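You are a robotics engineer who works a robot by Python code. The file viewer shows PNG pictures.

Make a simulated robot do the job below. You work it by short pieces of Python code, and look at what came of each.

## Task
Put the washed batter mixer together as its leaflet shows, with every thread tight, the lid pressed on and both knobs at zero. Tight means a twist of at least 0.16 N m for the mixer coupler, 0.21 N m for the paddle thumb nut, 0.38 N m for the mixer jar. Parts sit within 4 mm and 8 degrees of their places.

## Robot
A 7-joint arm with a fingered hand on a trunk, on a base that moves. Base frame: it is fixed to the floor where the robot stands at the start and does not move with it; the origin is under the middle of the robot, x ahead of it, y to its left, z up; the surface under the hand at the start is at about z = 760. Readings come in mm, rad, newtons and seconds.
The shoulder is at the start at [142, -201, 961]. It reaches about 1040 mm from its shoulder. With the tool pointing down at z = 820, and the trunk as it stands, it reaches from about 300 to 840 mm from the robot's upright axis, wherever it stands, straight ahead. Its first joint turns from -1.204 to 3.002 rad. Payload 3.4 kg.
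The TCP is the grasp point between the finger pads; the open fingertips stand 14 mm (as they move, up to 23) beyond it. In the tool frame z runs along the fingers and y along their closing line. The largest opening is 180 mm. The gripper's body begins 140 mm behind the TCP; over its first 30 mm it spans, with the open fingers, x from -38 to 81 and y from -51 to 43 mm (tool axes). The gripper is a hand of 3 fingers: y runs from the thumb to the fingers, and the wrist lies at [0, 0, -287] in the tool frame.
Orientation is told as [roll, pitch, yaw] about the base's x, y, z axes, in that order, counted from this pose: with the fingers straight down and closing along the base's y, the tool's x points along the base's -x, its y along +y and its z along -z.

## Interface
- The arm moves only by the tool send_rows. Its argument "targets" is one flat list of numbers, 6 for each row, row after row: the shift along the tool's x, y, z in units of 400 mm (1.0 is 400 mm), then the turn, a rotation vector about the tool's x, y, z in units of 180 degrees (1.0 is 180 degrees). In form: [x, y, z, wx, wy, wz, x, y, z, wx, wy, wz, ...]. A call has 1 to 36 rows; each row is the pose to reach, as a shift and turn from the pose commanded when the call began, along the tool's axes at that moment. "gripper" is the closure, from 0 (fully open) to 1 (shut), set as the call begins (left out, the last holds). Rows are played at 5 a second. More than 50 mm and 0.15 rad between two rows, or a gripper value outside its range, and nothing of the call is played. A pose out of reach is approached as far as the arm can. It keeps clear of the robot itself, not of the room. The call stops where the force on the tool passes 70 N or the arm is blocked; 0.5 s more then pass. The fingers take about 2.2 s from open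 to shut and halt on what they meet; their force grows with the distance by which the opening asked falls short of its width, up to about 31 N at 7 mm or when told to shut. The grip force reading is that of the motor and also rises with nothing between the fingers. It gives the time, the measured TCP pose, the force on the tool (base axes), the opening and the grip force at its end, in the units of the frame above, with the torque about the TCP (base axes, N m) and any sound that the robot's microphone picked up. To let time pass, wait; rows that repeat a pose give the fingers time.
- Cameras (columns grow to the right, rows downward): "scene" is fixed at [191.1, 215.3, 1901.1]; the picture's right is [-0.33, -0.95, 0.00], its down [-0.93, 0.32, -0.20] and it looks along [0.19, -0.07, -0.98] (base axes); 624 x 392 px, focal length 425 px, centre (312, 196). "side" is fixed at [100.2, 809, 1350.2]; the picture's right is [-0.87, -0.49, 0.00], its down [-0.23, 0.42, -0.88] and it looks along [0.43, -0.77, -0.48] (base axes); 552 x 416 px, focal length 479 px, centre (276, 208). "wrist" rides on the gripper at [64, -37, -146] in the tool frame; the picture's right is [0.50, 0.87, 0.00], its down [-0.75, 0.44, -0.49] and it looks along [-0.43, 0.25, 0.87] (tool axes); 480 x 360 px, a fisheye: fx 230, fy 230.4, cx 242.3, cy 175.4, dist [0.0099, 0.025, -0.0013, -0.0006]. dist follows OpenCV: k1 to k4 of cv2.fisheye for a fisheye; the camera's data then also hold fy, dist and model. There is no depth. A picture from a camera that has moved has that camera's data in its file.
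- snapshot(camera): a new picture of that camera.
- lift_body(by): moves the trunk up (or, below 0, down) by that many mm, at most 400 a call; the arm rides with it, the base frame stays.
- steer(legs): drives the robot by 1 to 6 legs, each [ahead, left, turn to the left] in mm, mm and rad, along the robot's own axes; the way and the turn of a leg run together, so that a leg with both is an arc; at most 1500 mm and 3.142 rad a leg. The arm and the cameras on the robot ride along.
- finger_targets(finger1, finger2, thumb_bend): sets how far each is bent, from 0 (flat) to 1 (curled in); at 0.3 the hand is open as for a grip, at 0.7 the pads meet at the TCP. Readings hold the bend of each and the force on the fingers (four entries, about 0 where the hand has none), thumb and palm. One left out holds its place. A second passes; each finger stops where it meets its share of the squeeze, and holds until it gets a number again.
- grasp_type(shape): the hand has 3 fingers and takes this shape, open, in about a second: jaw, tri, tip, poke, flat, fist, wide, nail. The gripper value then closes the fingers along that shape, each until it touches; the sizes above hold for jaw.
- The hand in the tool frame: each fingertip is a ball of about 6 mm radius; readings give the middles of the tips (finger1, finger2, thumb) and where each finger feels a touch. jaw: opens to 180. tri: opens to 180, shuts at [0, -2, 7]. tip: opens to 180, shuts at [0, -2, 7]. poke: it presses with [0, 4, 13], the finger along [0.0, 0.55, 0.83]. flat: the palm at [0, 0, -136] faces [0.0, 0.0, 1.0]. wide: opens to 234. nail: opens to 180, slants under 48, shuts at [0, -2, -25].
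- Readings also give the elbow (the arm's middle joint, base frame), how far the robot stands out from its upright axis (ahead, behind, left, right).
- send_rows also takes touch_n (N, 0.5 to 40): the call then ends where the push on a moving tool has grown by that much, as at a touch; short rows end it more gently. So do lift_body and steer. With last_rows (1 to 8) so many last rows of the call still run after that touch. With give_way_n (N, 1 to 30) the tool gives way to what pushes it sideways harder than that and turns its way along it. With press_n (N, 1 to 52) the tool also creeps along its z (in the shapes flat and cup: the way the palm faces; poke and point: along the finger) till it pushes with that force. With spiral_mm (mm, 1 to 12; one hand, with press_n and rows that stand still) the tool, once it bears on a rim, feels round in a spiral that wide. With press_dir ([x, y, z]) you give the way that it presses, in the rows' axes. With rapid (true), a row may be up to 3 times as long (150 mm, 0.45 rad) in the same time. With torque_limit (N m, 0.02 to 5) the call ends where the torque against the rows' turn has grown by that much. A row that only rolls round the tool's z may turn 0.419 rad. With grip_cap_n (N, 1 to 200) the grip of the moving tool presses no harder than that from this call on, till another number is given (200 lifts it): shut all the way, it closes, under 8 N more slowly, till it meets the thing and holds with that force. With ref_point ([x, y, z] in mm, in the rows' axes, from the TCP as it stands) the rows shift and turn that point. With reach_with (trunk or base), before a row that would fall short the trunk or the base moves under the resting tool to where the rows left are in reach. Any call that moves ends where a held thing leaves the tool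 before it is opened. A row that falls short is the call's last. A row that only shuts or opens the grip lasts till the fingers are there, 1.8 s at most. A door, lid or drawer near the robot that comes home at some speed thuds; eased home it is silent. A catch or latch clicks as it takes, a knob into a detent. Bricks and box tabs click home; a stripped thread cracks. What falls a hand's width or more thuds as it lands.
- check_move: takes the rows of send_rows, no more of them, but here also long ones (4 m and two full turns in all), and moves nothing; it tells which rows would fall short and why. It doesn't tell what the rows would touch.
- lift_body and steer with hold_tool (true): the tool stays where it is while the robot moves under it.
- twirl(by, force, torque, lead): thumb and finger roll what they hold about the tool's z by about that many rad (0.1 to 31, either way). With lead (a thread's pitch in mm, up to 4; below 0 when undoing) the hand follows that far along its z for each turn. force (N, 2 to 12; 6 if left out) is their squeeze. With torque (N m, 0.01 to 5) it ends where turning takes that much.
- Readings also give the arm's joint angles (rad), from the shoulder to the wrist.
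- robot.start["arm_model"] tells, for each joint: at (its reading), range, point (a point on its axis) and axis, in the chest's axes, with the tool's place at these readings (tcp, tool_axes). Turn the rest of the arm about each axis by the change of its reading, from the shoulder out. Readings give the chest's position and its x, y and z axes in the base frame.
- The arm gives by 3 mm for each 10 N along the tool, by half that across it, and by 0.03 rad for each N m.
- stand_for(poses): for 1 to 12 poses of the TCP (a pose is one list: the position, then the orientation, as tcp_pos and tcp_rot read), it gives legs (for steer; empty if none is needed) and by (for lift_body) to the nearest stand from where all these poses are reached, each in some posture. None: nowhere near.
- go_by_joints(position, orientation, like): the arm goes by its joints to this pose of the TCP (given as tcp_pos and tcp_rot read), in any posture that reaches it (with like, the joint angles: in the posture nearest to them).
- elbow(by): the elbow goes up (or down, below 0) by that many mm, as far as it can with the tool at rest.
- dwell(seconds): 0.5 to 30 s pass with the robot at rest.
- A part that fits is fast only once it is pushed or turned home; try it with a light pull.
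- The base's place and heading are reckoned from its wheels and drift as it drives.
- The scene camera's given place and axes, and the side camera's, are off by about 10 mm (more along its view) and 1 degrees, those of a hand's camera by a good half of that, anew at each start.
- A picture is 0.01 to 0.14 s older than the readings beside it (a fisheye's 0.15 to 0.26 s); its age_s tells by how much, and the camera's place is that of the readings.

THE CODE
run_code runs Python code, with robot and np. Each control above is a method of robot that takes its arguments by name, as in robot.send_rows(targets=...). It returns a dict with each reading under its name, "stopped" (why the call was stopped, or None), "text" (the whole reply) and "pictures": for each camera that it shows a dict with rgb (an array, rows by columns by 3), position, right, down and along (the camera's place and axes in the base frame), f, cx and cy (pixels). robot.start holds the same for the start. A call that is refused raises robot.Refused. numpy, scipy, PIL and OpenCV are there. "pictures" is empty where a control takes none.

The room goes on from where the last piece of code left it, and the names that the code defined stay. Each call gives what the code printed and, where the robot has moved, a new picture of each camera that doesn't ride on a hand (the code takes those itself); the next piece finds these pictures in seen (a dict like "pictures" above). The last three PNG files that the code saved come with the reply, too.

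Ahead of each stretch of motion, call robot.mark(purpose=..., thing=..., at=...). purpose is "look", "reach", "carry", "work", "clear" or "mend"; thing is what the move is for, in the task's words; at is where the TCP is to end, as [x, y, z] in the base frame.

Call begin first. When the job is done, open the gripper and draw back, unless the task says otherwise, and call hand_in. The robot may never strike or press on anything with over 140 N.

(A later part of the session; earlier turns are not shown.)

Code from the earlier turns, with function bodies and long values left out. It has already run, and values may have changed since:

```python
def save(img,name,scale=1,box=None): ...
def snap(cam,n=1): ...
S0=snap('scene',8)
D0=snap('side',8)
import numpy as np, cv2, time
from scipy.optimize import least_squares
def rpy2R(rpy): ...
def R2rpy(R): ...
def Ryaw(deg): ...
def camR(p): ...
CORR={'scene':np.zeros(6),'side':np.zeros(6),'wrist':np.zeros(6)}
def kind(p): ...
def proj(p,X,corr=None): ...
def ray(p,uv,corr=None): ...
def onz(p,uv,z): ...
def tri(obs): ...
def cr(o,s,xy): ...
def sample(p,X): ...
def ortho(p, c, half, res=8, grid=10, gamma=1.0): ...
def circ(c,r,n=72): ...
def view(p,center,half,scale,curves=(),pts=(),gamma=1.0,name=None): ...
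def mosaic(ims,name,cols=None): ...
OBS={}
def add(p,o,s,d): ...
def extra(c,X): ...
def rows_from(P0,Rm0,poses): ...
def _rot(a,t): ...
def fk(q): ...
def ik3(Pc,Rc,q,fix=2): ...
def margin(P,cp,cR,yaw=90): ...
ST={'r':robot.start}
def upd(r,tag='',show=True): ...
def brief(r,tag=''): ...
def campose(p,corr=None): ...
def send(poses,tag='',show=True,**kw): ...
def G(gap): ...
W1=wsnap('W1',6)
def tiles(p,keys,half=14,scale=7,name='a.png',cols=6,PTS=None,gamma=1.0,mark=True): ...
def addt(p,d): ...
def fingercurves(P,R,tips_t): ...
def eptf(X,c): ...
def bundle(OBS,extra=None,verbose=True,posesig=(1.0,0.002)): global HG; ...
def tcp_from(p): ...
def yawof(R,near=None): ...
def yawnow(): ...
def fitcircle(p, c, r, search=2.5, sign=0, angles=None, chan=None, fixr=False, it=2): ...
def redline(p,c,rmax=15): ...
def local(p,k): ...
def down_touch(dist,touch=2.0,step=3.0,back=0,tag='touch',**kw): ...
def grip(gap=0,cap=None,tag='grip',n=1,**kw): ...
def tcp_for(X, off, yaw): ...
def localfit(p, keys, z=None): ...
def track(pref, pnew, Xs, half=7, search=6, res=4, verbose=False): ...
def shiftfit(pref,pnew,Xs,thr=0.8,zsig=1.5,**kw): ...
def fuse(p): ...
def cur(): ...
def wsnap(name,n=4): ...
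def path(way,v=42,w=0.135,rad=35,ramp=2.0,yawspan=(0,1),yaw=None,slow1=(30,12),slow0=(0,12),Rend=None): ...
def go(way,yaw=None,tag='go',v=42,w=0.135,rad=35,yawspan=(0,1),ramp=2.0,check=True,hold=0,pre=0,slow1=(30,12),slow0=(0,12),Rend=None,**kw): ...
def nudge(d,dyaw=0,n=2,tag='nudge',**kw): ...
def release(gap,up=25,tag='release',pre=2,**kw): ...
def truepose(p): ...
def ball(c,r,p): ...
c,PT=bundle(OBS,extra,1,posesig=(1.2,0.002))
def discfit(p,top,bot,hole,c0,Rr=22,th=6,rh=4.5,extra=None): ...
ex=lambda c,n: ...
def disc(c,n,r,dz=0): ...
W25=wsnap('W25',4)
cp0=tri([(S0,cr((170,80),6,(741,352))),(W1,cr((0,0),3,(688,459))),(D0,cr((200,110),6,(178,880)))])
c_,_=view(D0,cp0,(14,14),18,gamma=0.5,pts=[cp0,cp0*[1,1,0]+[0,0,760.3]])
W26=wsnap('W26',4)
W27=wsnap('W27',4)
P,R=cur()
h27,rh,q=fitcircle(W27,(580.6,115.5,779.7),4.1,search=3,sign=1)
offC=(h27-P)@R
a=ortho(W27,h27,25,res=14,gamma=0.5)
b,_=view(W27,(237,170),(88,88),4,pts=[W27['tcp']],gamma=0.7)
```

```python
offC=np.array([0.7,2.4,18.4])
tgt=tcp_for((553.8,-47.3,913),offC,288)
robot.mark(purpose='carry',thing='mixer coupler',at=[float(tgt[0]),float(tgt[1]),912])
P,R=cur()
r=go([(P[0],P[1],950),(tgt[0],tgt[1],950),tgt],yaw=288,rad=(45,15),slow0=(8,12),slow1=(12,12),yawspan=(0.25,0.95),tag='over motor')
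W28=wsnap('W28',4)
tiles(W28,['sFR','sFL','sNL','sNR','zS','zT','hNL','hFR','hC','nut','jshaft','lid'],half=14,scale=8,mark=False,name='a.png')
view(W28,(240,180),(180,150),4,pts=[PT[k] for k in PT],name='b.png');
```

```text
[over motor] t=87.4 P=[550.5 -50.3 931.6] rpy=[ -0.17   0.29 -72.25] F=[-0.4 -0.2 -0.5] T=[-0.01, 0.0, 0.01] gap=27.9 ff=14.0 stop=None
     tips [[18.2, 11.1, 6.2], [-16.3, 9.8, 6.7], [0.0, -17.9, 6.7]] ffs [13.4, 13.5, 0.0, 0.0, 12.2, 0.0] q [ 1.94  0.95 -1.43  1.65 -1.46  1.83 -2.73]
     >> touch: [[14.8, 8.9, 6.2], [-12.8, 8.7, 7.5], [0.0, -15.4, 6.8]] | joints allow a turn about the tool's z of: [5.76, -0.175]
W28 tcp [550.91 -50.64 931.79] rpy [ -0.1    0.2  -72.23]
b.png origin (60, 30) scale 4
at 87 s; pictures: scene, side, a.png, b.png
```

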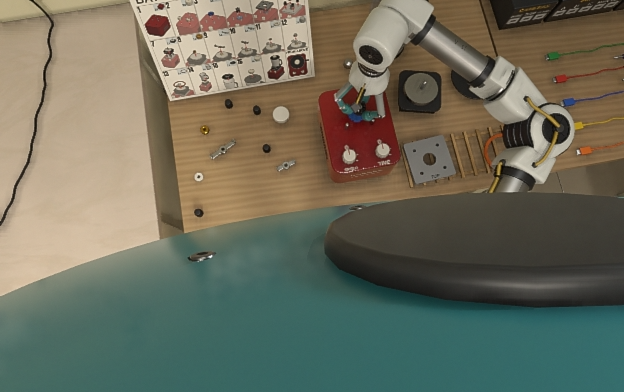

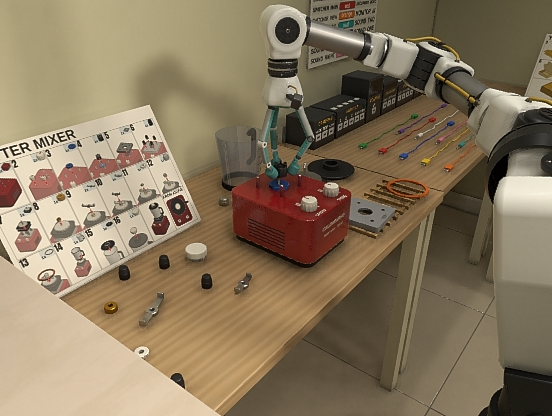

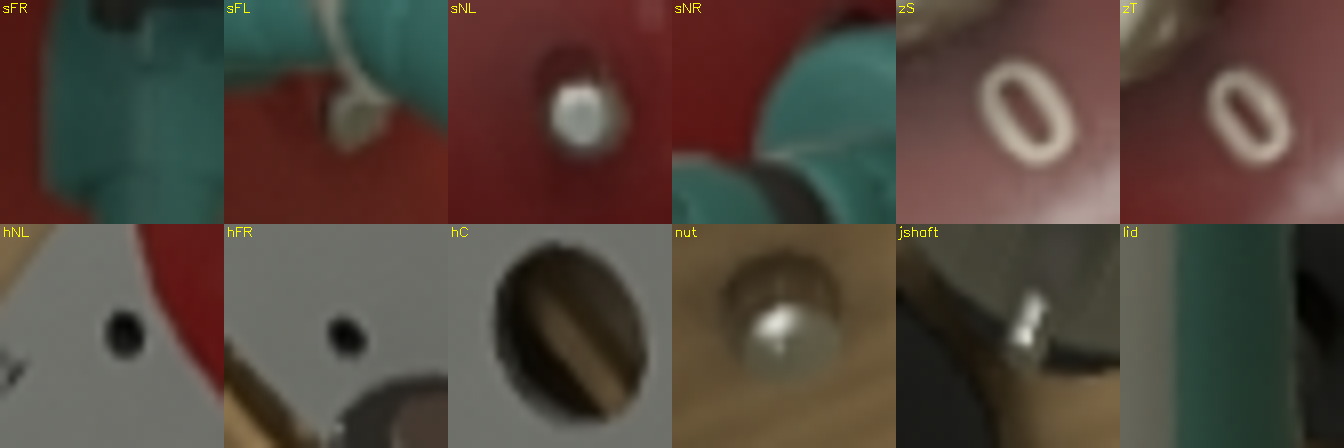

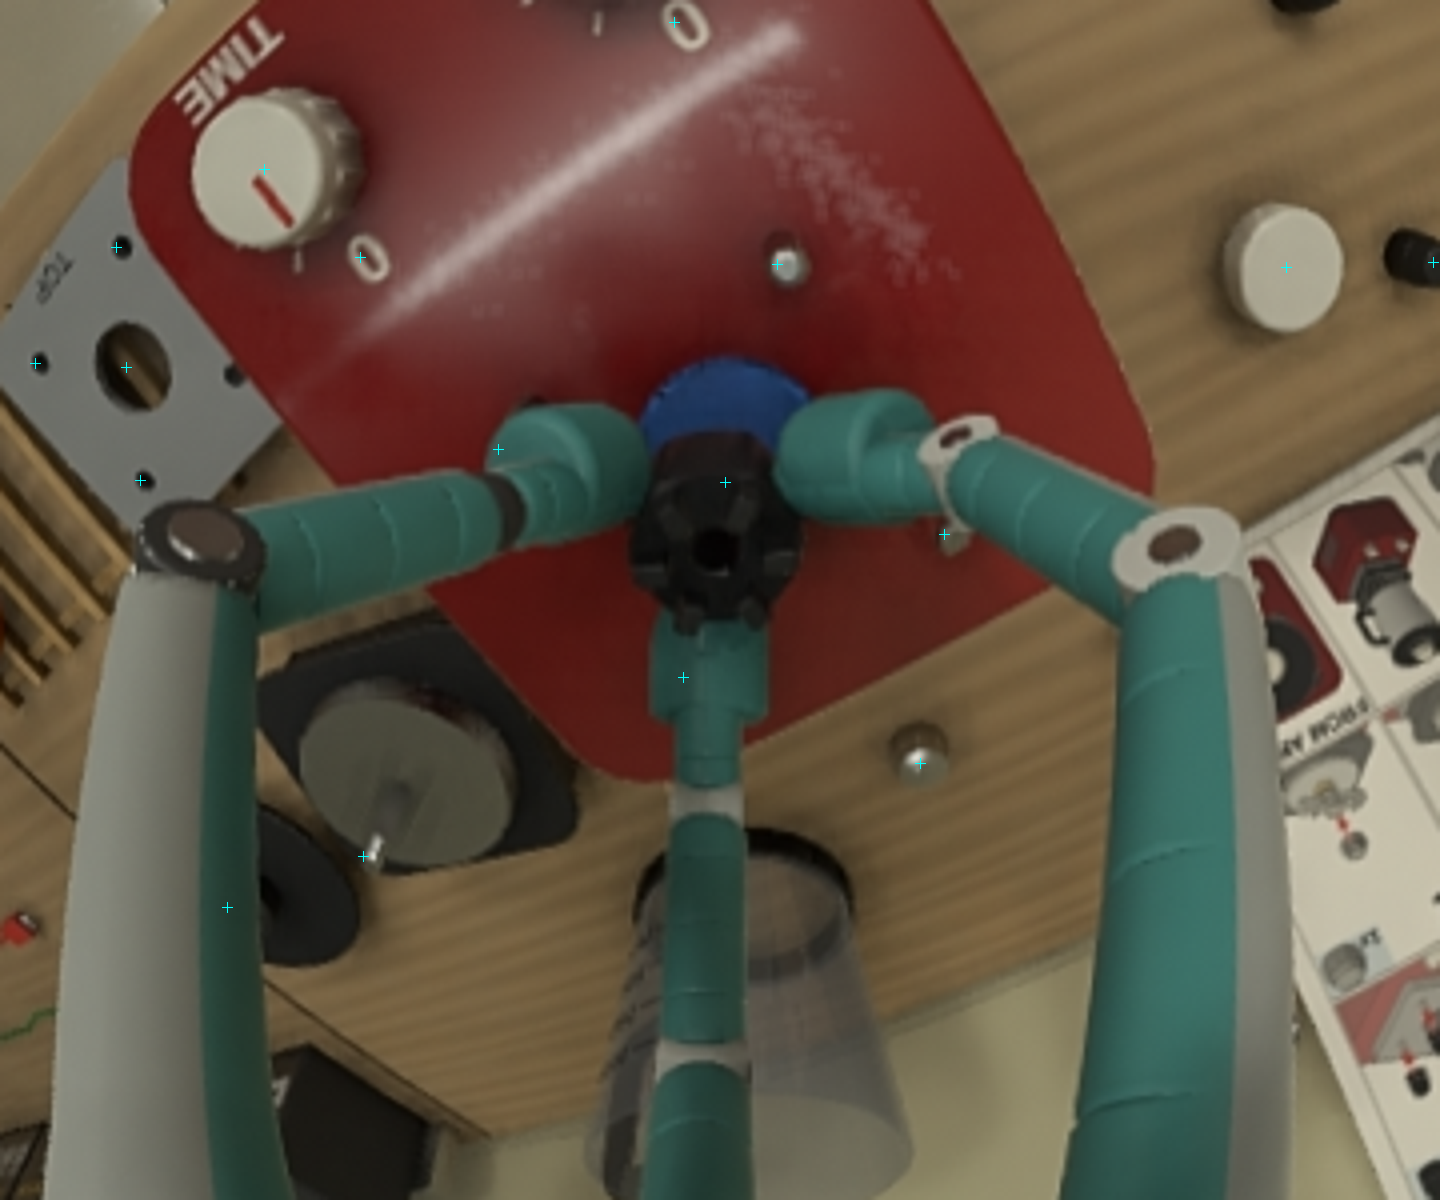

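```python
lib13=r'''
def posefit(p,keys=None,sig=(2.0,0.002),verbose=True):
    keys=[k for k in OBS if k in PT and any(q is p for q,u in OBS[k])] if keys is None else keys
    uv=np.array([[u for q,u in OBS[k] if q is p][0] for k in keys]); X=np.array([PT[k] for k in keys])
    f=lambda d:np.r_[((proj(p,X+d[:3]+np.cross(d[3:],X-p['tcp']))-uv)/0.3).ravel(),d[:3]/sig[0],d[3:]/sig[1]]
    s=least_squares(f,np.zeros(6),loss='soft_l1',x_scale=[1,1,1,.003,.003,.003]); p['D']=s.x
    if verbose: print(p.get('name'),'D',s.x[:3],np.degrees(s.x[3:]),dict(zip(keys,(np.linalg.norm(s.fun[:-6].reshape(-1,2),axis=1)*0.3).round(2).tolist())))
def toloc(p,X): X=np.asarray(X,float); d=p['D']; return X+d[:3]+np.cross(d[3:],X-p['tcp'])
def toworld(p,X): X=np.asarray(X,float); d=p['D']; return X-d[:3]-np.cross(d[3:],X-p['tcp'])
'''
exec(lib13)
addt(W28,dict(sNL=(586,117),zS=(1028,113),zT=(1250,117),sFL=(357,122),hNL=(125,334),hFR=(347,336),hC=(571,333),nut=(792,346)))
posefit(W28)
P,R=cur()
h28,rh,q=fitcircle(W28,P+R@[0.7,2.4,-1.06],4.6,search=2,sign=1); print(h28,rh,q,(h28-P)@R)
m28=local(W28,'motor'); print('motor',m28,'ctr',np.mean([local(W28,k) for k in ('sFL','sFR','sNL','sNR')],0))
b28,rb,q=fitcircle(W28,(m28[0],m28[1],m28[2]-20.5+3),22,search=2.5,sign=-1,chan=(-1,0,1),angles=range(95,185,3),fixr=True); print('disc',b28,rb,q)
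print('need',m28-(h28+R@[0,0,19.5]))
tiles(W25,['sFR','sFL','sNL','sNR','motor','zS','hNL','hFR','hC','hNR','nut','cap','padS','padL','brass','washer','p1','p2','p3','p4'],half=14,scale=8,mark=False,name='a.png');
```

```text
W28 D [1.48 1.16 0.81] [ 0.07 -0.31 -0.15] {'sFL': 0.38, 'sNL': 0.33, 'zS': 0.06, 'zT': 0.09, 'hFR': 0.13, 'hNL': 0.08, 'hC': 0.5, 'nut': 0.34}
[552.99 -49.21 932.84] 4.242012523761238 (61, 72, 0.1) [ 0.74  2.41 -1.06]
motor [554.77 -46.05 906.07] ctr [554.9  -45.96 910.25]
disc [553.94 -46.71 888.57] 21.99997431053226 (29, 30, 0.11)
need [ 1.84  3.1  -7.28]
at 87 s; pictures: a.png
```

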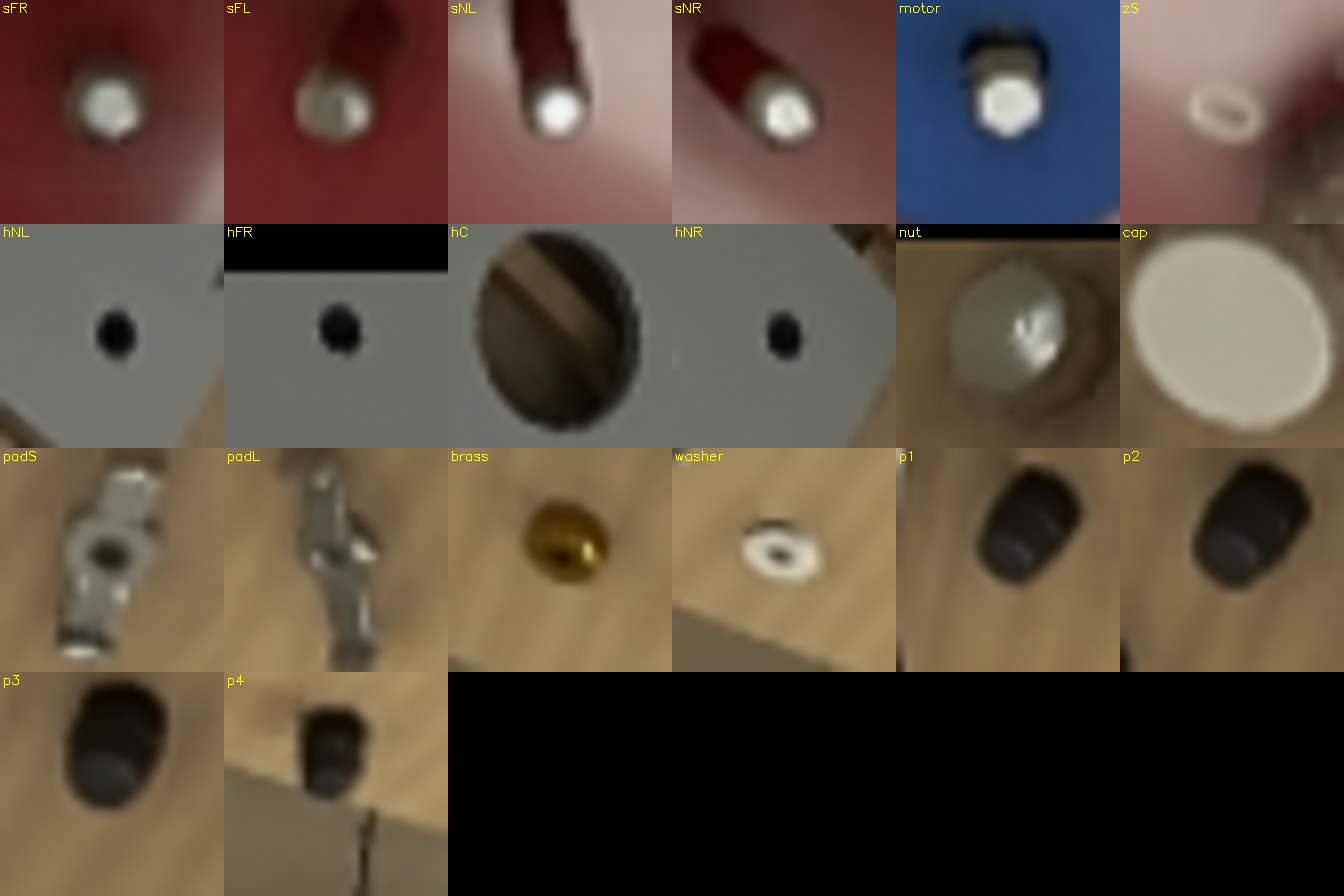

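```python
addt(W25,dict(sFR=(110,107),sFL=(336,110),sNL=(558,111),sNR=(786,114),motor=(1008,105),zS=(1227,113),hNL=(116,334),hFR=(340,329),hC=(559,331),hNR=(785,335),nut=(1007,328),cap=(1231,332),padS=(107,554),brass=(561,556),washer=(781,554),p1=(1006,558),p2=(1227,559),p3=(103,778),p4=(327,781)))
addt(W28,dict(sNL=(581,116)))
OBS['cap'].append((W28,cr((60,30),4,(1288,268))))
t0=time.time(); c,PT=bundle(OBS,extra,1,posesig=(1.0,0.002)); CORR.update(c); print(time.time()-t0)
h28,rh,q=fitcircle(W28,P+R@[0.7,2.4,-1.06],4.4,search=2,sign=1); print(h28,rh,q,(h28-P)@R)
m28=local(W28,'motor'); print('motor',m28,'ctr',np.mean([local(W28,k) for k in ('sFL','sFR','sNL','sNR')],0))
b28,rb,q=fitcircle(W28,(m28[0],m28[1],m28[2]-20.5+3),22,search=2.5,sign=-1,chan=(-1,0,1),angles=range(95,185,3),fixr=True); print('disc',b28,rb,q)
b25,rb,q=fitcircle(W25,local(W25,'motor')-[0,0,17.5],22,search=2.5,sign=-1,chan=(-1,0,1)); print('disc in W25',b25-local(W25,'motor'),rb,q)
print('need',m28-(h28+R@[0,0,19.5]))
```

```text
cost 105.61507286681862
scene [-1.08  2.27  4.52] [0.31 0.68 0.42]
side [ 0.21 -1.33  4.93] [ 0.31  0.59 -0.5 ]
wrist [ 4.63 -0.49 -1.6 ] [-0.    0.05 -0.15]
wrist sd [0.29 1.9  3.32] [0.07 0.08 0.1 ] ep [-0.32 -4.22] -0.07521107031519227
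scene n 22 rms 0.33 worst p4 0.90 
side n 28 rms 0.33 worst jshaft 0.71 
W1 n 17 rms 0.38 worst padL 0.72 [ 0.01 -3.6  -2.17  0.07  0.14  0.02]
W2 n 8 rms 0.29 worst p3 0.60 [-1.35  1.74  0.65 -0.04  0.05 -0.03]
W0 n 24 rms 0.31 worst jshaft 0.81 [-0.01  0.01  0.26 -0.08 -0.04 -0.02]
W6 n 17 rms 0.27 worst brass 0.73 [ 0.94  0.65  0.89 -0.05 -0.06 -0.04]
W11 n 12 rms 0.22 worst p3 0.41 [-0.54  0.3  -0.09  0.08 -0.01  0.07]
W28 n 9 rms 0.45 worst cap 0.88 [ 1.05  0.62 -0.08  0.   -0.06 -0.05]
W25 n 19 rms 0.19 worst p4 0.35 [-0.08 -0.44  0.33 -0.08 -0.07 -0.08]
W16 n 10 rms 0.20 worst p3 0.33 [ 1.39 -0.32 -0.19 -0.   -0.1   0.04]
W3 n 4 rms 0.23 worst p4 0.37 [-1.52 -0.35 -0.22  0.04  0.12 -0.11]
knobA [501.64 272.34 779.09]; knobB [462.72 186.68 779.28]; blue [361.27  41.69 767.31]; sFL [591.65 -19.52 910.16]; sFR [581.09 -84.52 910.05]; sNL [526.11  -9.27 910.11]; sNR [516.04 -74.28 910.22]; motor [553.84 -46.9  905.62]; kS [452.09  11.4  896.23]; kT [438.87 -71.13 896.61]; zS [478.68   7.43 885.13]; zT [465.71 -75.03 885.31]; cap [659.62 124.75 784.18]; brass [693.11 339.53 771.42]; washer [569.12 394.97 765.36]; padL [621.4  308.71 768.74]; padS [520.22 159.28 768.51]; p1 [743.22 252.34 784.86]; p2 [698.45 183.84 784.83]; p3 [582.44 194.28 784.1 ]; p4 [472.1  420.45 785.2 ]; hFR [ 431.23 -249.65  784.2 ]; hNR [ 365.92 -243.98  784.32]; hNL [ 371.55 -178.81  784.  ]; hC [ 401.17 -214.26  783.52]; nut [ 749.13 -110.07  776.75]; jshaft [ 588.17 -259.6   854.87]; lid [ 586.31 -437.31  792.9 ]
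17.857792615890503
[553.12 -49.5  932.84] 4.254666078761135 (60, 72, 0.1) [ 0.42  2.45 -1.06]
motor [554.92 -46.28 905.54] ctr [554.79 -46.27 910.06]
disc [554.14 -47.05 888.04] 21.999979538807377 (28, 30, 0.07)
disc in W25 [ -0.37  -0.07 -17.5 ] 22.216076311986953 (71, 72, 0.1)
need [ 1.85  3.17 -7.8 ]
at 87 s; pictures: none, as the robot has not moved
```

```python
P,R=cur(); dx=np.array([1.7,2.9,0])
ps=[(P+dx*f+[0,0,-z],R) for f,z in ((0.6,0.8),(1,2.5),(1,5),(1,8),(1,11),(1,14),(1,17),(1,20),(1,23))]
r=send(ps,'set on',touch_n=2.5)
W29=wsnap('W29',3); D29=snap('side',4); P,R=cur()
F28=[local(W28,k) for k in ('sNL','zS','zT','hNL','hC','nut')]
d29=shiftfit(W28,W29,F28,zsig=1.5)
h29,rh,q=fitcircle(W29,P+R@[0.42,2.45,-1.06],4.3,search=2,sign=1); print(h29,rh,q,(h29-P)@R,'axis offset',m28+d29-(h29+R@[0,0,19.5]))
b,_=view(W29,(237,160),(80,80),5,gamma=0.7); c_,o=view(D29,(555,-47,910),(40,40),10); mosaic([b,c_],'a.png')
```

```text
[set on] t=89.7 P=[553.5 -49.5 915.1] rpy=[ -0.17   0.17 -72.36] F=[ 0.  -1.2  1.4] T=[-0.04, -0.01, 0.0] gap=28.2 ff=16.1 stop=stopped in row 9: the force on the tool changed by as much as was asked; the commanded pose now lies on the row's line, as far along as the tool got
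     tips [[16.7, 10.7, 5.3], [-16.3, 9.8, 6.7], [-0.5, -17.5, 5.9]] ffs [15.4, 16.1, 0.0, 0.0, 14.7, 0.0] q [ 1.92  0.95 -1.46  1.65 -1.47  1.8  -2.73]
     >> touch: [[14.5, 9.6, 6.5], [-12.6, 8.4, 7.2], [0.4, -14.2, 5.8]] | joints allow a turn about the tool's z of: [5.76, -0.175] | stopped in row 9: the force on the tool changed by as much as was asked; the commanded pose now lies on the row's line, as far along as the tool got
W29 tcp [553.52 -49.15 914.92] rpy [ -0.06   0.14 -72.3 ]
shift [ 0.1  -1.38 -0.32] used [0, 1, 2, 4, 5] err [0.05 0.18 0.08 1.25 0.31]
[555.09 -48.94 915.98] 4.134558575971317 (33, 72, 0.51) [-0.28  1.56 -1.06] axis offset [-0.04  1.25  8.74]
at 90 s; pictures: scene, side, a.png
```

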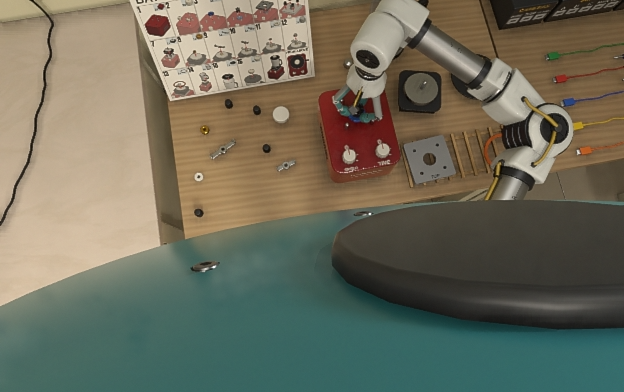

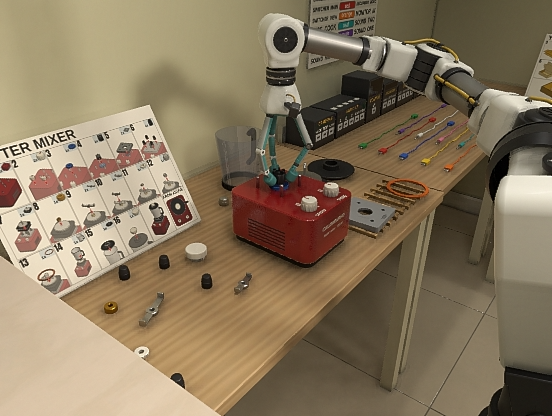

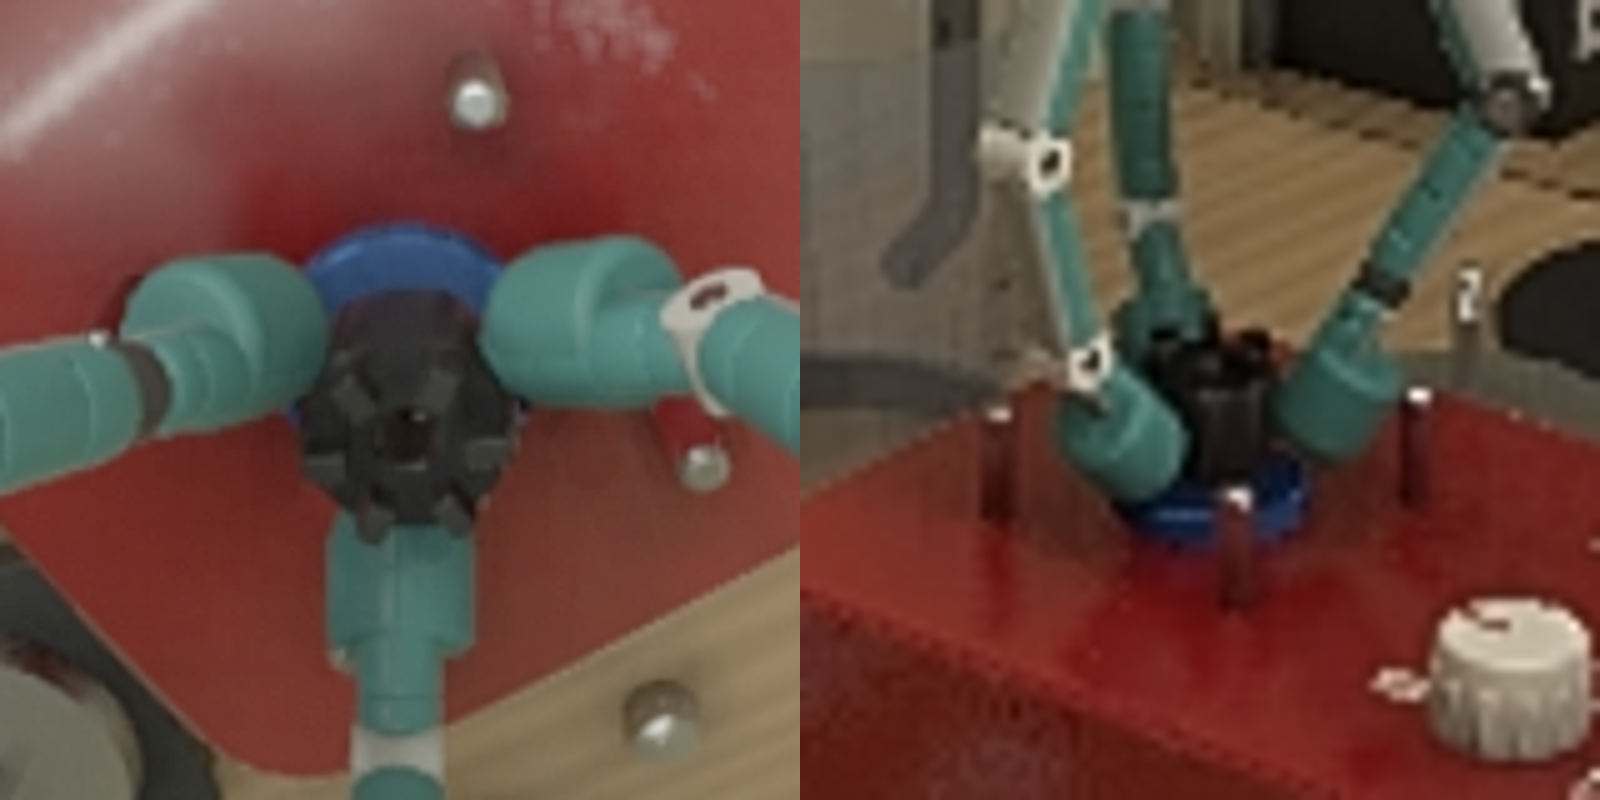

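```python
lib14=r'''
def turn(ang,step,ref=(0,0,0),tag='turn',sink=0,**kw):
    # ang in rad, >0 clockwise seen from above; eased at both ends
    n=int(np.ceil(abs(ang)/step))+1; t=np.arange(1,n+1.); vm=1/(n-1); g=np.where(t>n-1,1,vm*(t-0.5))
    rows=[]
    for gi in g: rows+=[0,0,sink*gi/400,0,0,ang*gi/np.pi]
    y0=yawnow(); q0=ST['r']['joint angles'][6]
    if any(ref): kw['ref_point']=[float(x) for x in ref]
    r=robot.send_rows(targets=[float(x) for x in rows],**kw)
    ST['yaw']=y0-np.degrees(r['joint angles'][6]-q0); upd(r,tag); ST['yaw']=yawnow(); print('     yaw',y0,'->',ST['yaw'])
    return r
'''
exec(lib14)
robot.mark(purpose='work',thing='mixer coupler',at=[554,-48,910])
z0=cur()[0][2]
r=turn(5.45,0.26,ref=(0.2,2.1,0),press_n=4,torque_limit=0.13,grip_cap_n=12)
W30=wsnap('W30',3); D30=snap('side',4); P,R=cur(); print('sank',z0-P[2])
b,_=view(W30,(237,160),(80,80),5,gamma=0.7); c_,o=view(D30,(555,-47,910),(40,40),10); mosaic([b,c_],'a.png')
```

```text
[turn] t=94.7 P=[555.6 -47.9 913.6] rpy=[  0.46   0.11 -24.24] F=[-1.2  0.2  4.1] T=[-0.02, -0.01, 0.04] gap=28.2 ff=12.5 stop=None
     tips [[18.6, 10.8, 6.2], [-16.3, 9.8, 6.7], [-0.5, -17.9, 7.1]] ffs [12.5, 12.1, 0.1, 0.1, 10.1, 0.0] q [ 1.89  0.95 -1.42  1.65 -1.48  1.81  2.71]
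     >> touch: [[15.6, 10.5, 5.6], [-13.0, 8.6, 7.4], [-0.4, -14.2, 7.0]] | joints allow a turn about the tool's z of: [0.175, -5.585]
     yaw 287.7033376006163 -> -24.436610380626973
W30 tcp [555.52 -48.07 913.87] rpy [  0.47   0.02 -24.44]
sank 1.0552276357295796
at 95 s; pictures: scene, side, a.png
```

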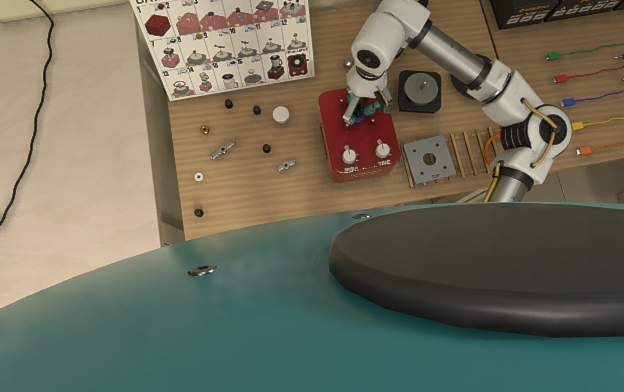

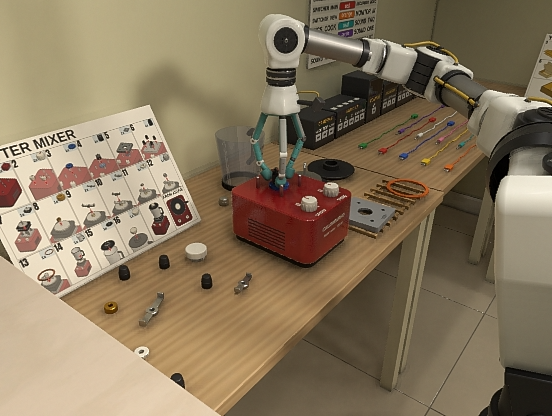

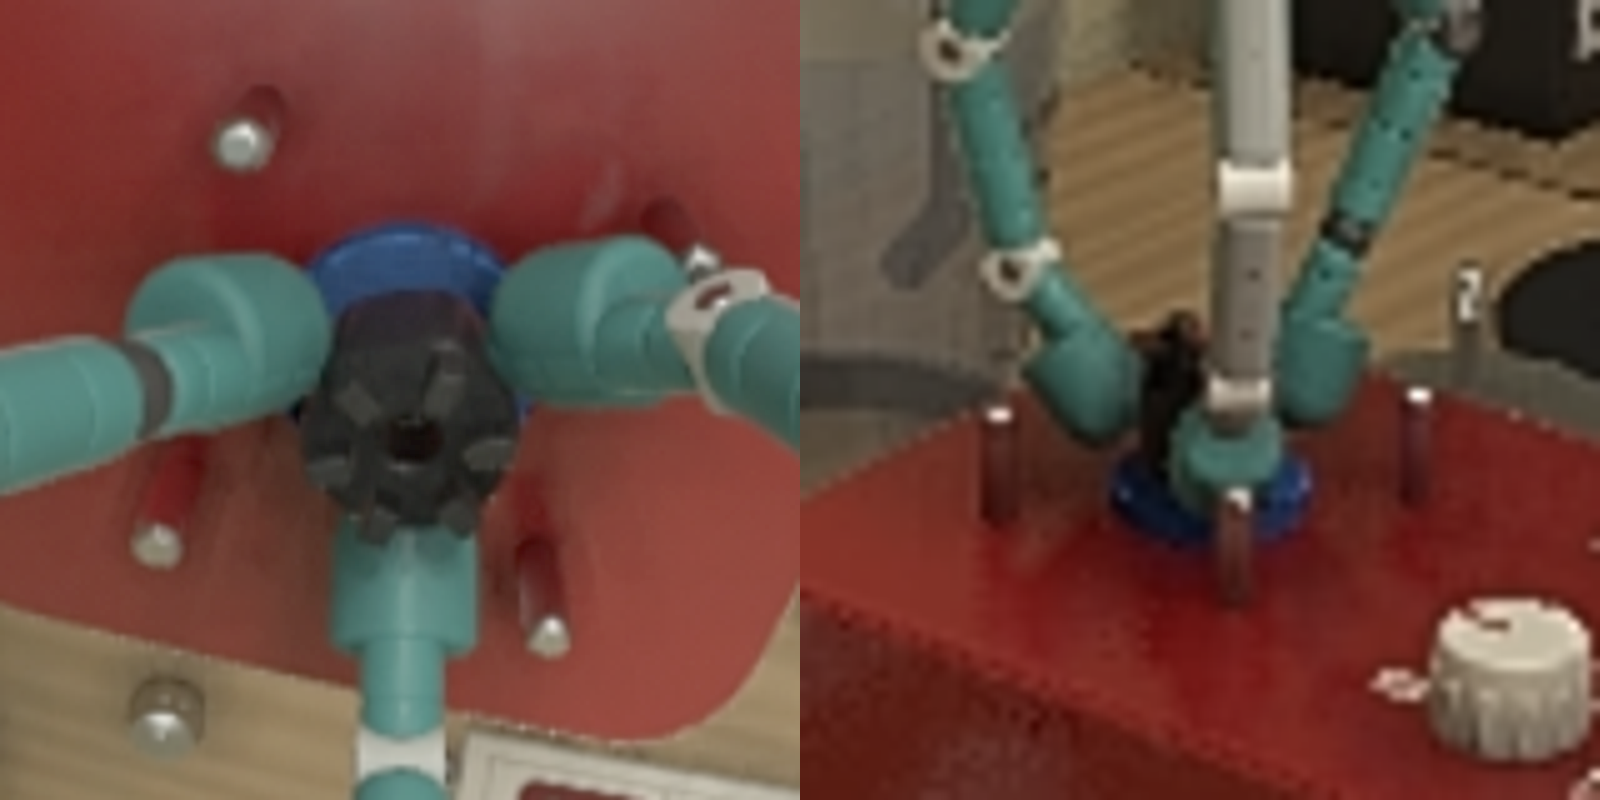

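```python
def studfit(p,ref=None,keys=('sFR','sFL','sNL','sNR','zS','zT'),thr=0.8):
    # pose of a picture from marks tracked out of a reference picture
    ref=ref or W25; Xs=np.array([local(ref,k) for k in keys]); t=track(ref,p,Xs,half=5.5,search=5)
    for k,(u,s) in zip(keys,t):
        if s>thr: OBS[k]=[x for x in OBS[k] if x[0] is not p]+[(p,u)]
    posefit(p,sig=(1.0,0.0015))
    for k in keys: OBS[k]=[x for x in OBS[k] if x[0] is not p]
studfit(W30,thr=0.7); studfit(W29,W28,keys=('sNL','zS','zT','nut','hNL'))
for p in (W29,W30): print(toworld(p,p['tcp']+p['Rt']@[0.2,2.1,18.4]))
def back(ang,gap,ref,up=0,tag='wind back'):
    n=int(np.ceil(abs(ang)/0.40))+1; t=np.arange(1,n+1.); vm=1/(n-1); g=np.r_[0,0,np.where(t>n-1,1,vm*(t-0.5))]
    rows=[]
    for gi in g: rows+=[0,0,-up*min(1,gi*4)/400,0,0,-ang*gi/np.pi]
    y0=yawnow(); q0=ST['r']['joint angles'][6]
    kw=dict(ref_point=[float(x) for x in ref]) if any(ref) else {}
    r=robot.send_rows(targets=[float(x) for x in rows],gripper=G(gap),**kw)
    ST['yaw']=y0-np.degrees(r['joint angles'][6]-q0); upd(r,tag); ST['yaw']=yawnow(); return r
r=back(5.45,38,(0.2,2.1,0),up=2.8)
W31=wsnap('W31',3); P,R=cur()
h,rh,q=fitcircle(W31,P+R@[0.3,2.2,1.5],4.3,search=2,sign=1); print(h,rh,q,(h-P)@R)
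b,_=view(W31,(237,160),(80,80),5,gamma=0.7,name='a.png')
```

```text
W30 D [1.08 1.6  0.66] [ 0.01 -0.01 -0.89] {'sFL': 0.33, 'sFR': 0.18, 'sNR': 0.37, 'zS': 0.33}
W29 D [ 1.16 -0.64 -0.14] [ 0.02 -0.03  0.02] {'sNL': 0.14, 'zS': 0.05, 'zT': 0.14, 'nut': 0.21}
[554.25 -47.65 896.66]
[555.15 -47.53 894.82]
[wind back] t=100.2 P=[552.7 -48.5 914.8] rpy=[  0.46   0.11 -71.96] F=[-0.2  0.5  0.5] T=[-0.01, 0.01, 0.02] gap=38.4 ff=0.1 stop=None
     tips [[21.7, 13.4, 7.0], [-22.2, 12.5, 7.1], [0.3, -25.5, 6.9]] ffs [0.1, 0.1, 0.0, 0.0, 0.0, 0.0] q [ 1.82  0.94 -1.31  1.66 -1.52  1.86 -2.72]
     >> joints allow a turn about the tool's z of: [5.76, -0.175]
W31 tcp [552.71 -48.33 914.96] rpy [  0.35   0.09 -71.99]
[556.02 -48.11 913.47] 4.342774265352608 (52, 72, 0.18) [-0.82  3.2   1.5 ]
a.png origin (157, 80) scale 5
at 100 s; pictures: scene, side, a.png
```

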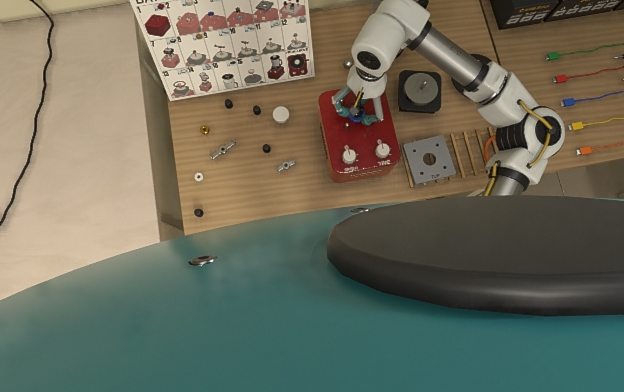

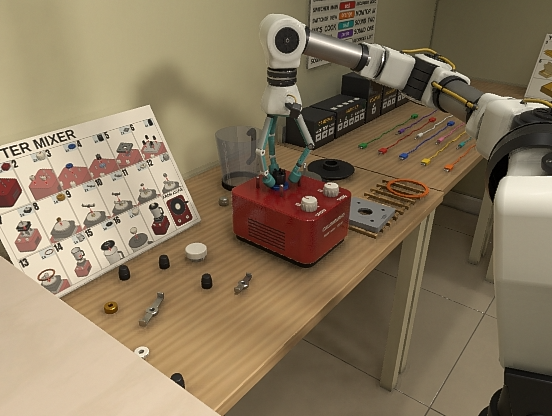

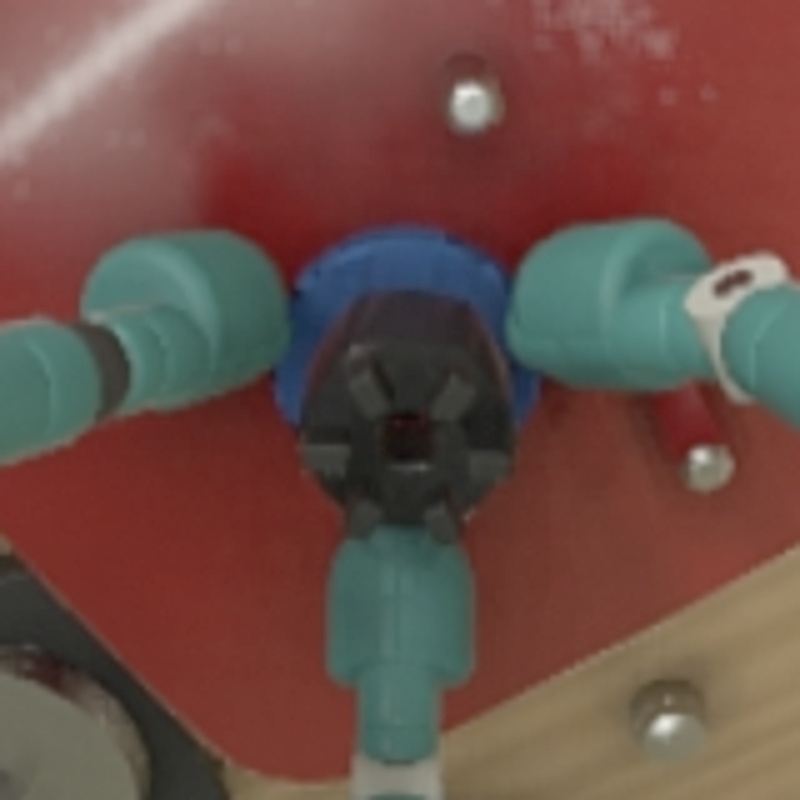

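```python
D31=snap('side',10); W31=wsnap('W31',10)
studfit(W31,W29,keys=('sNL','sFL','zS','zT','nut'))
ims=[]
ax=PT['motor']
for Dp in (D29,D30,D31):
    a,o=view(Dp,(553.8,-46.9,905),(16,16),18,gamma=0.5,pts=[(553.8,-46.9,z) for z in (891,916)]); ims.append(a)
for Wp in (W29,W30,W31):
    ims.append(ortho(Wp,toloc(Wp,(553.9,-46.9,915.5)),24,res=12,gamma=0.5))
mosaic(ims,'a.png',3)
```

```text
W31 tcp [552.71 -48.33 914.96] rpy [  0.35   0.09 -71.99]
W31 D [ 0.66 -0.14  0.64] [-0.02 -0.04  1.12] {'sFL': 0.27, 'sNL': 0.15, 'zS': 0.18, 'zT': 0.28, 'nut': 0.19}
at 100 s; pictures: a.png
```

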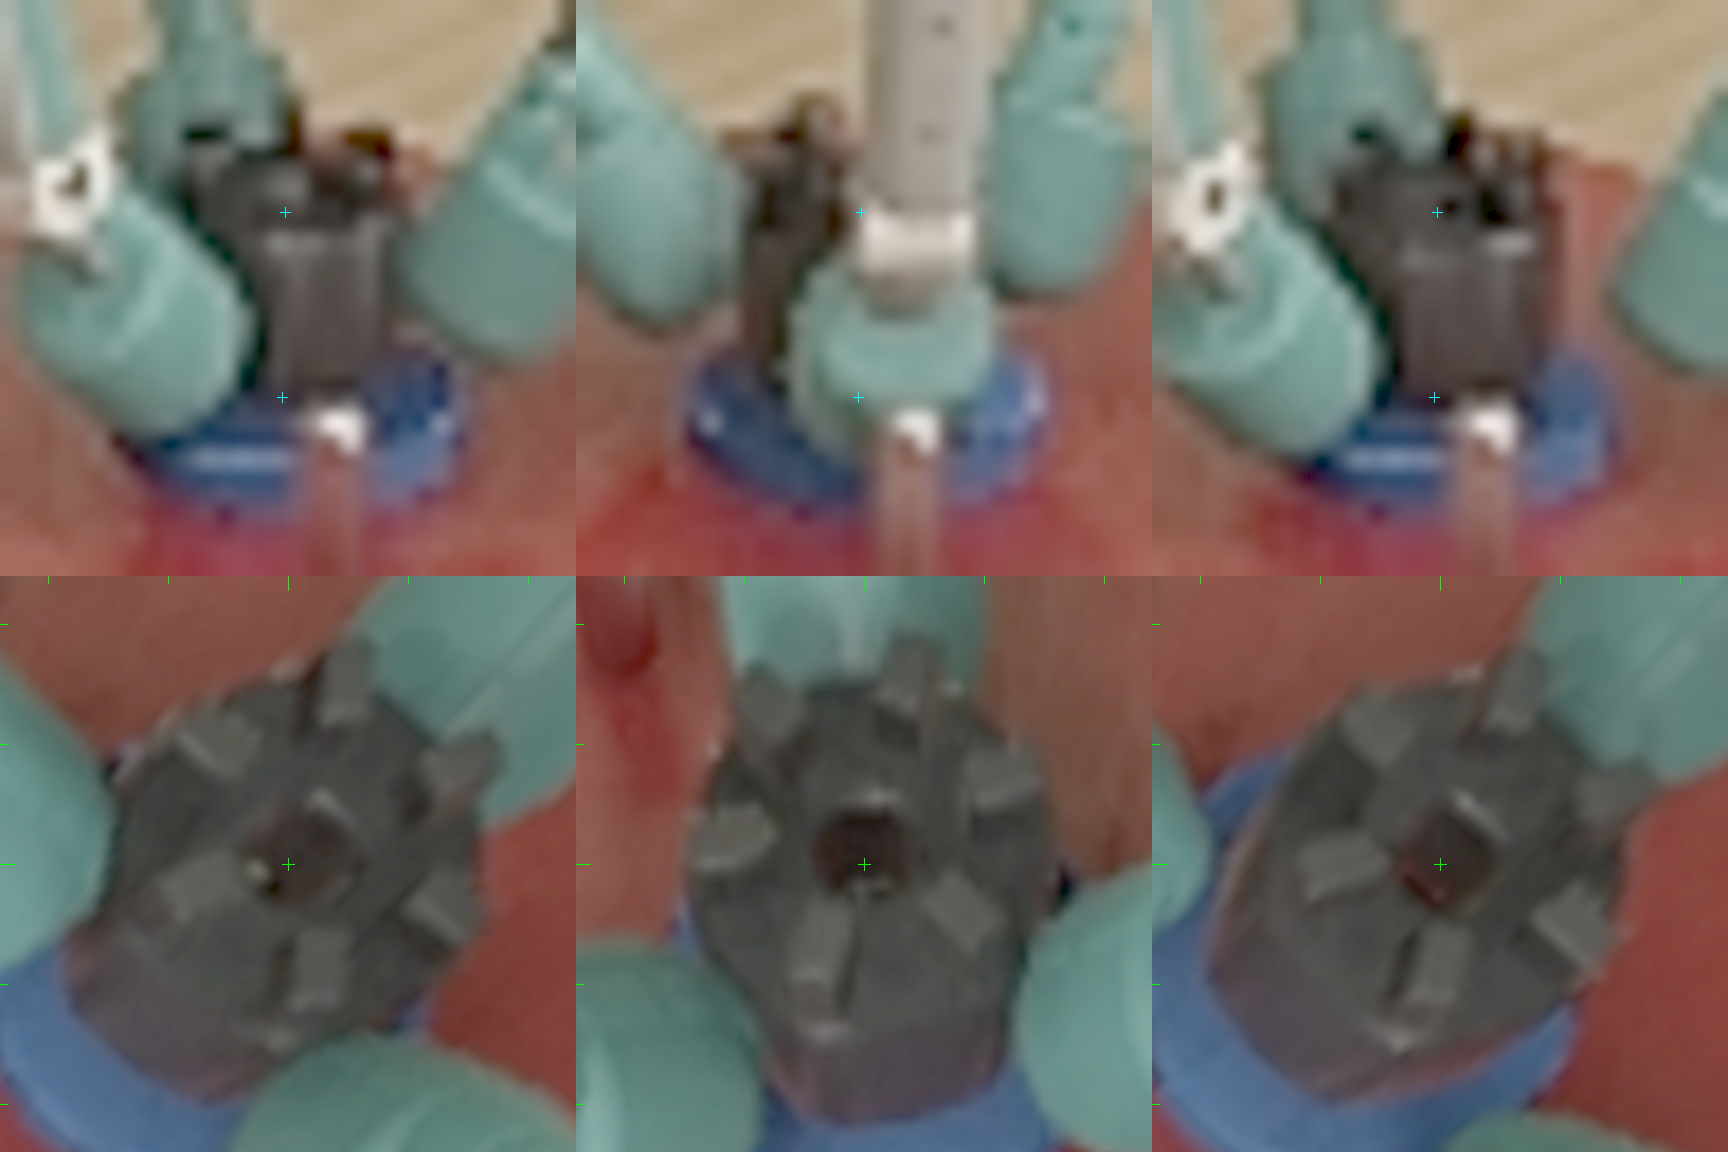

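```python
lib14=r'''
def turn(ang,step,ref=(0,0,0),tag='turn',sink=0,pre=0,**kw):
    # ang in rad, >0 clockwise seen from above; eased at both ends
    n=int(np.ceil(abs(ang)/step))+1; t=np.arange(1,n+1.); vm=1/(n-1); g=np.r_[np.zeros(pre),np.where(t>n-1,1,vm*(t-0.5))]
    rows=[]
    for gi in g: rows+=[0,0,sink*gi/400,0,0,ang*gi/np.pi]
    y0=yawnow(); q0=ST['r']['joint angles'][6]
    if any(ref): kw['ref_point']=[float(x) for x in ref]
    r=robot.send_rows(targets=[float(x) for x in rows],**kw)
    ST['yaw']=y0-np.degrees(r['joint angles'][6]-q0); upd(r,tag); ST['yaw']=yawnow(); print('     yaw',y0,'->',ST['yaw'])
    return r
'''
exec(lib14)
z0=cur()[0][2]
r=turn(5.45,0.26,ref=(0,2.3,0),pre=4,gripper=1.0,press_n=3,torque_limit=0.13,grip_cap_n=12)
W32=wsnap('W32',3); D32=snap('side',6); P,R=cur(); print('sank',z0-P[2])
b,_=view(W32,(237,160),(80,80),5,gamma=0.7); c_,o=view(D32,(553.8,-46.9,905),(25,25),16,gamma=0.6,pts=[(553.8,-46.9,z) for z in (891,916)]); mosaic([b,c_],'a.png')
```

```text
[turn] t=107.1 P=[553.7 -48.1 913. ] rpy=[  0.34   0.17 -24.29] F=[-0.8  0.8  4. ] T=[0.0, 0.04, 0.09] gap=28.9 ff=12.3 stop=None
     tips [[18.4, 9.6, 7.0], [-15.8, 11.4, 5.8], [0.6, -17.8, 6.1]] ffs [13.3, 11.1, 0.0, 0.1, 10.0, 0.1] q [ 1.76  0.93 -1.23  1.65 -1.55  1.9   2.72]
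     >> touch: [[15.0, 8.7, 7.2], [-13.5, 10.3, 5.9], [-0.3, -14.3, 6.7]] | joints allow a turn about the tool's z of: [0.175, -5.585]
     yaw 288.0109006603166 -> -24.157620901104846
W32 tcp [554.1  -48.22 913.03] rpy [  0.31   0.11 -24.16]
sank 1.9310167751353902
at 107 s; pictures: scene, side, a.png
```

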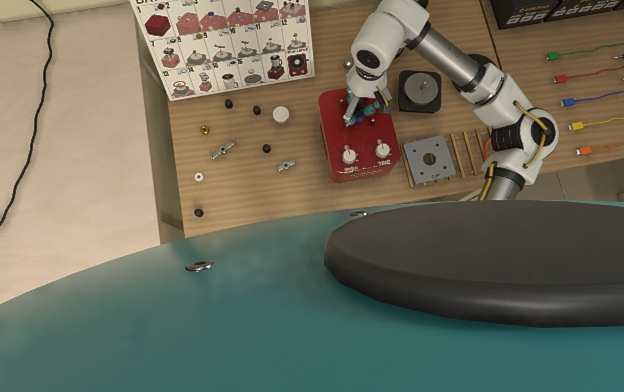

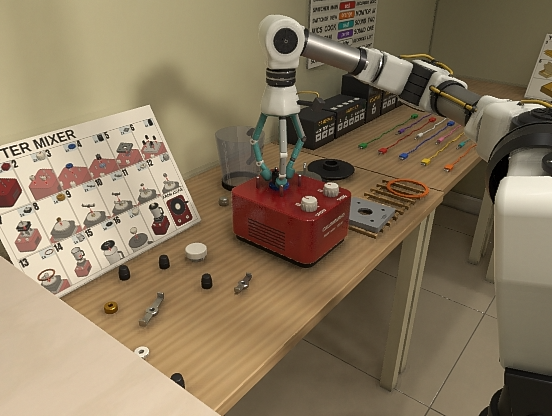

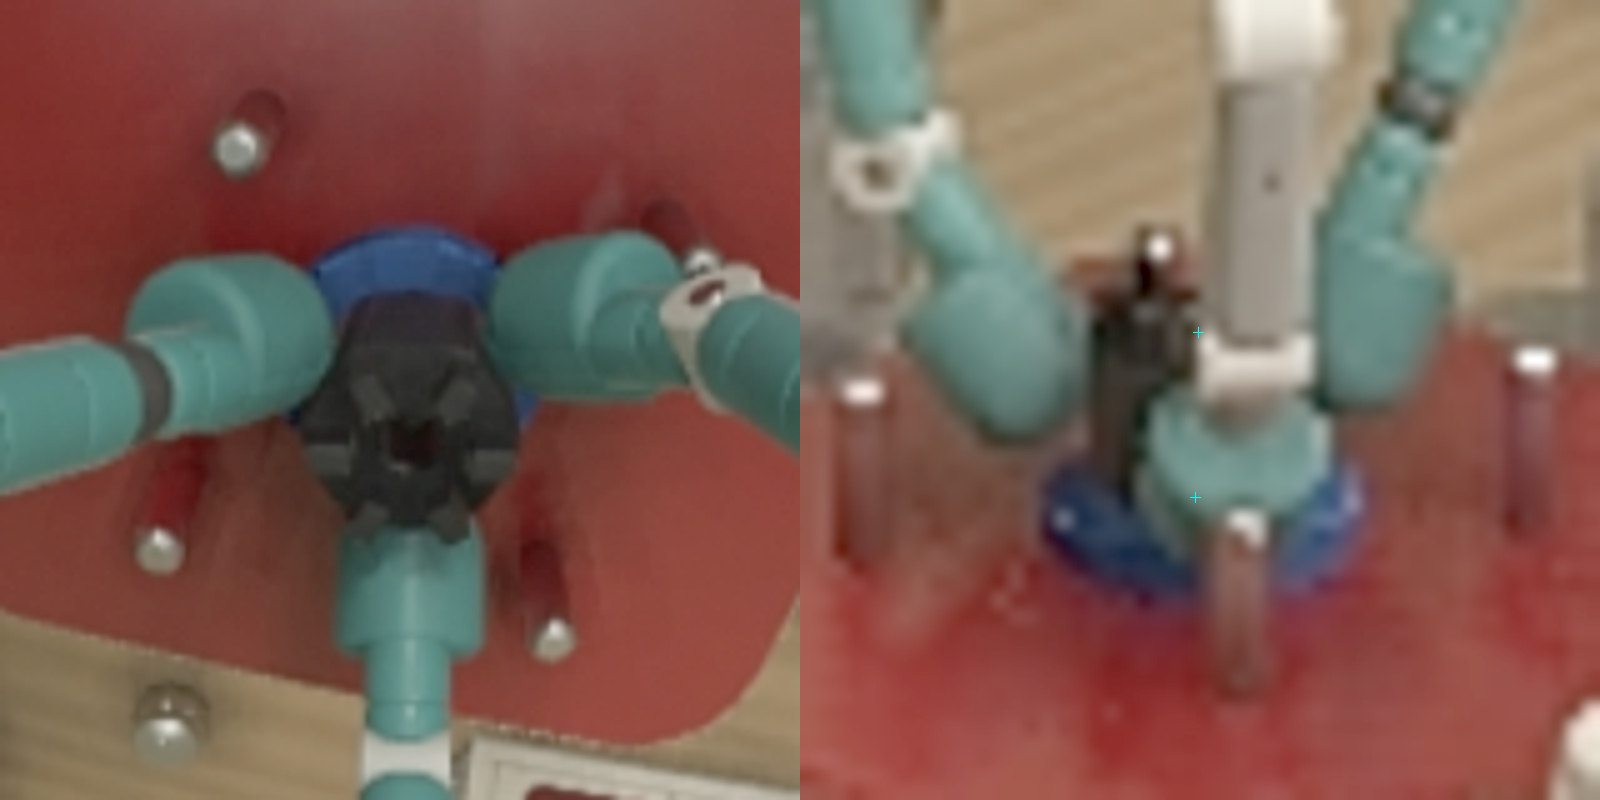

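```python
r=back(5.3,38,(0,2.3,0),up=2.5)
W33=wsnap('W33',3); D33=snap('side',8); z0=cur()[0][2]
r=turn(5.3,0.18,ref=(0,2.3,0),pre=4,gripper=1.0,press_n=3,torque_limit=0.2,grip_cap_n=13)
W34=wsnap('W34',3); P,R=cur(); print('sank',z0-P[2])
a,_=view(W33,(237,160),(60,60),5,gamma=0.7);b,_=view(W34,(237,160),(60,60),5,gamma=0.7); c_,o=view(D33,(553.8,-46.9,905),(16,16),18,gamma=0.5,pts=[(553.8,-46.9,z) for z in (891,916)]); mosaic([a,b,c_],'a.png')
```

```text
[wind back] t=111.8 P=[553.8 -49.  913. ] rpy=[  0.17   0.46 -80.67] F=[ 0.2 -0.5  0.4] T=[-0.01, -0.01, 0.0] gap=37.3 ff=0.1 stop=None
     tips [[21.0, 13.2, 6.7], [-22.2, 11.6, 8.0], [0.1, -25.8, 8.2]] ffs [0.0, 0.0, 0.1, 0.1, 0.0, 0.0] q [ 1.83  0.94 -1.31  1.66 -1.52  1.85 -2.57]
     >> joints allow a turn about the tool's z of: [5.585, -0.349]
W33 tcp [553.68 -48.61 913.17] rpy [  0.2    0.43 -80.67]
[turn] t=120.4 P=[554.3 -47.9 911.2] rpy=[  0.52   0.06 -24.01] F=[-1.5  2.1  2.4] T=[0.0, -0.01, 0.01] gap=27.3 ff=12.5 stop=None
     tips [[17.2, 11.3, 6.3], [-15.5, 9.9, 7.1], [0.1, -17.9, 7.3]] ffs [13.3, 12.6, 0.0, 0.0, 11.8, 0.0] q [ 1.77  0.93 -1.24  1.66 -1.55  1.89  2.72]
     >> touch: [[13.6, 9.4, 7.1], [-13.1, 7.6, 7.8], [1.4, -15.0, 6.4]] | joints allow a turn about the tool's z of: [0.175, -5.585]
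     yaw 279.33104108335 -> -24.017597068633926
W34 tcp [554.37 -48.26 911.35] rpy [  0.4    0.04 -24.02]
sank 1.8117107453377912
at 120 s; pictures: scene, side, a.png
```

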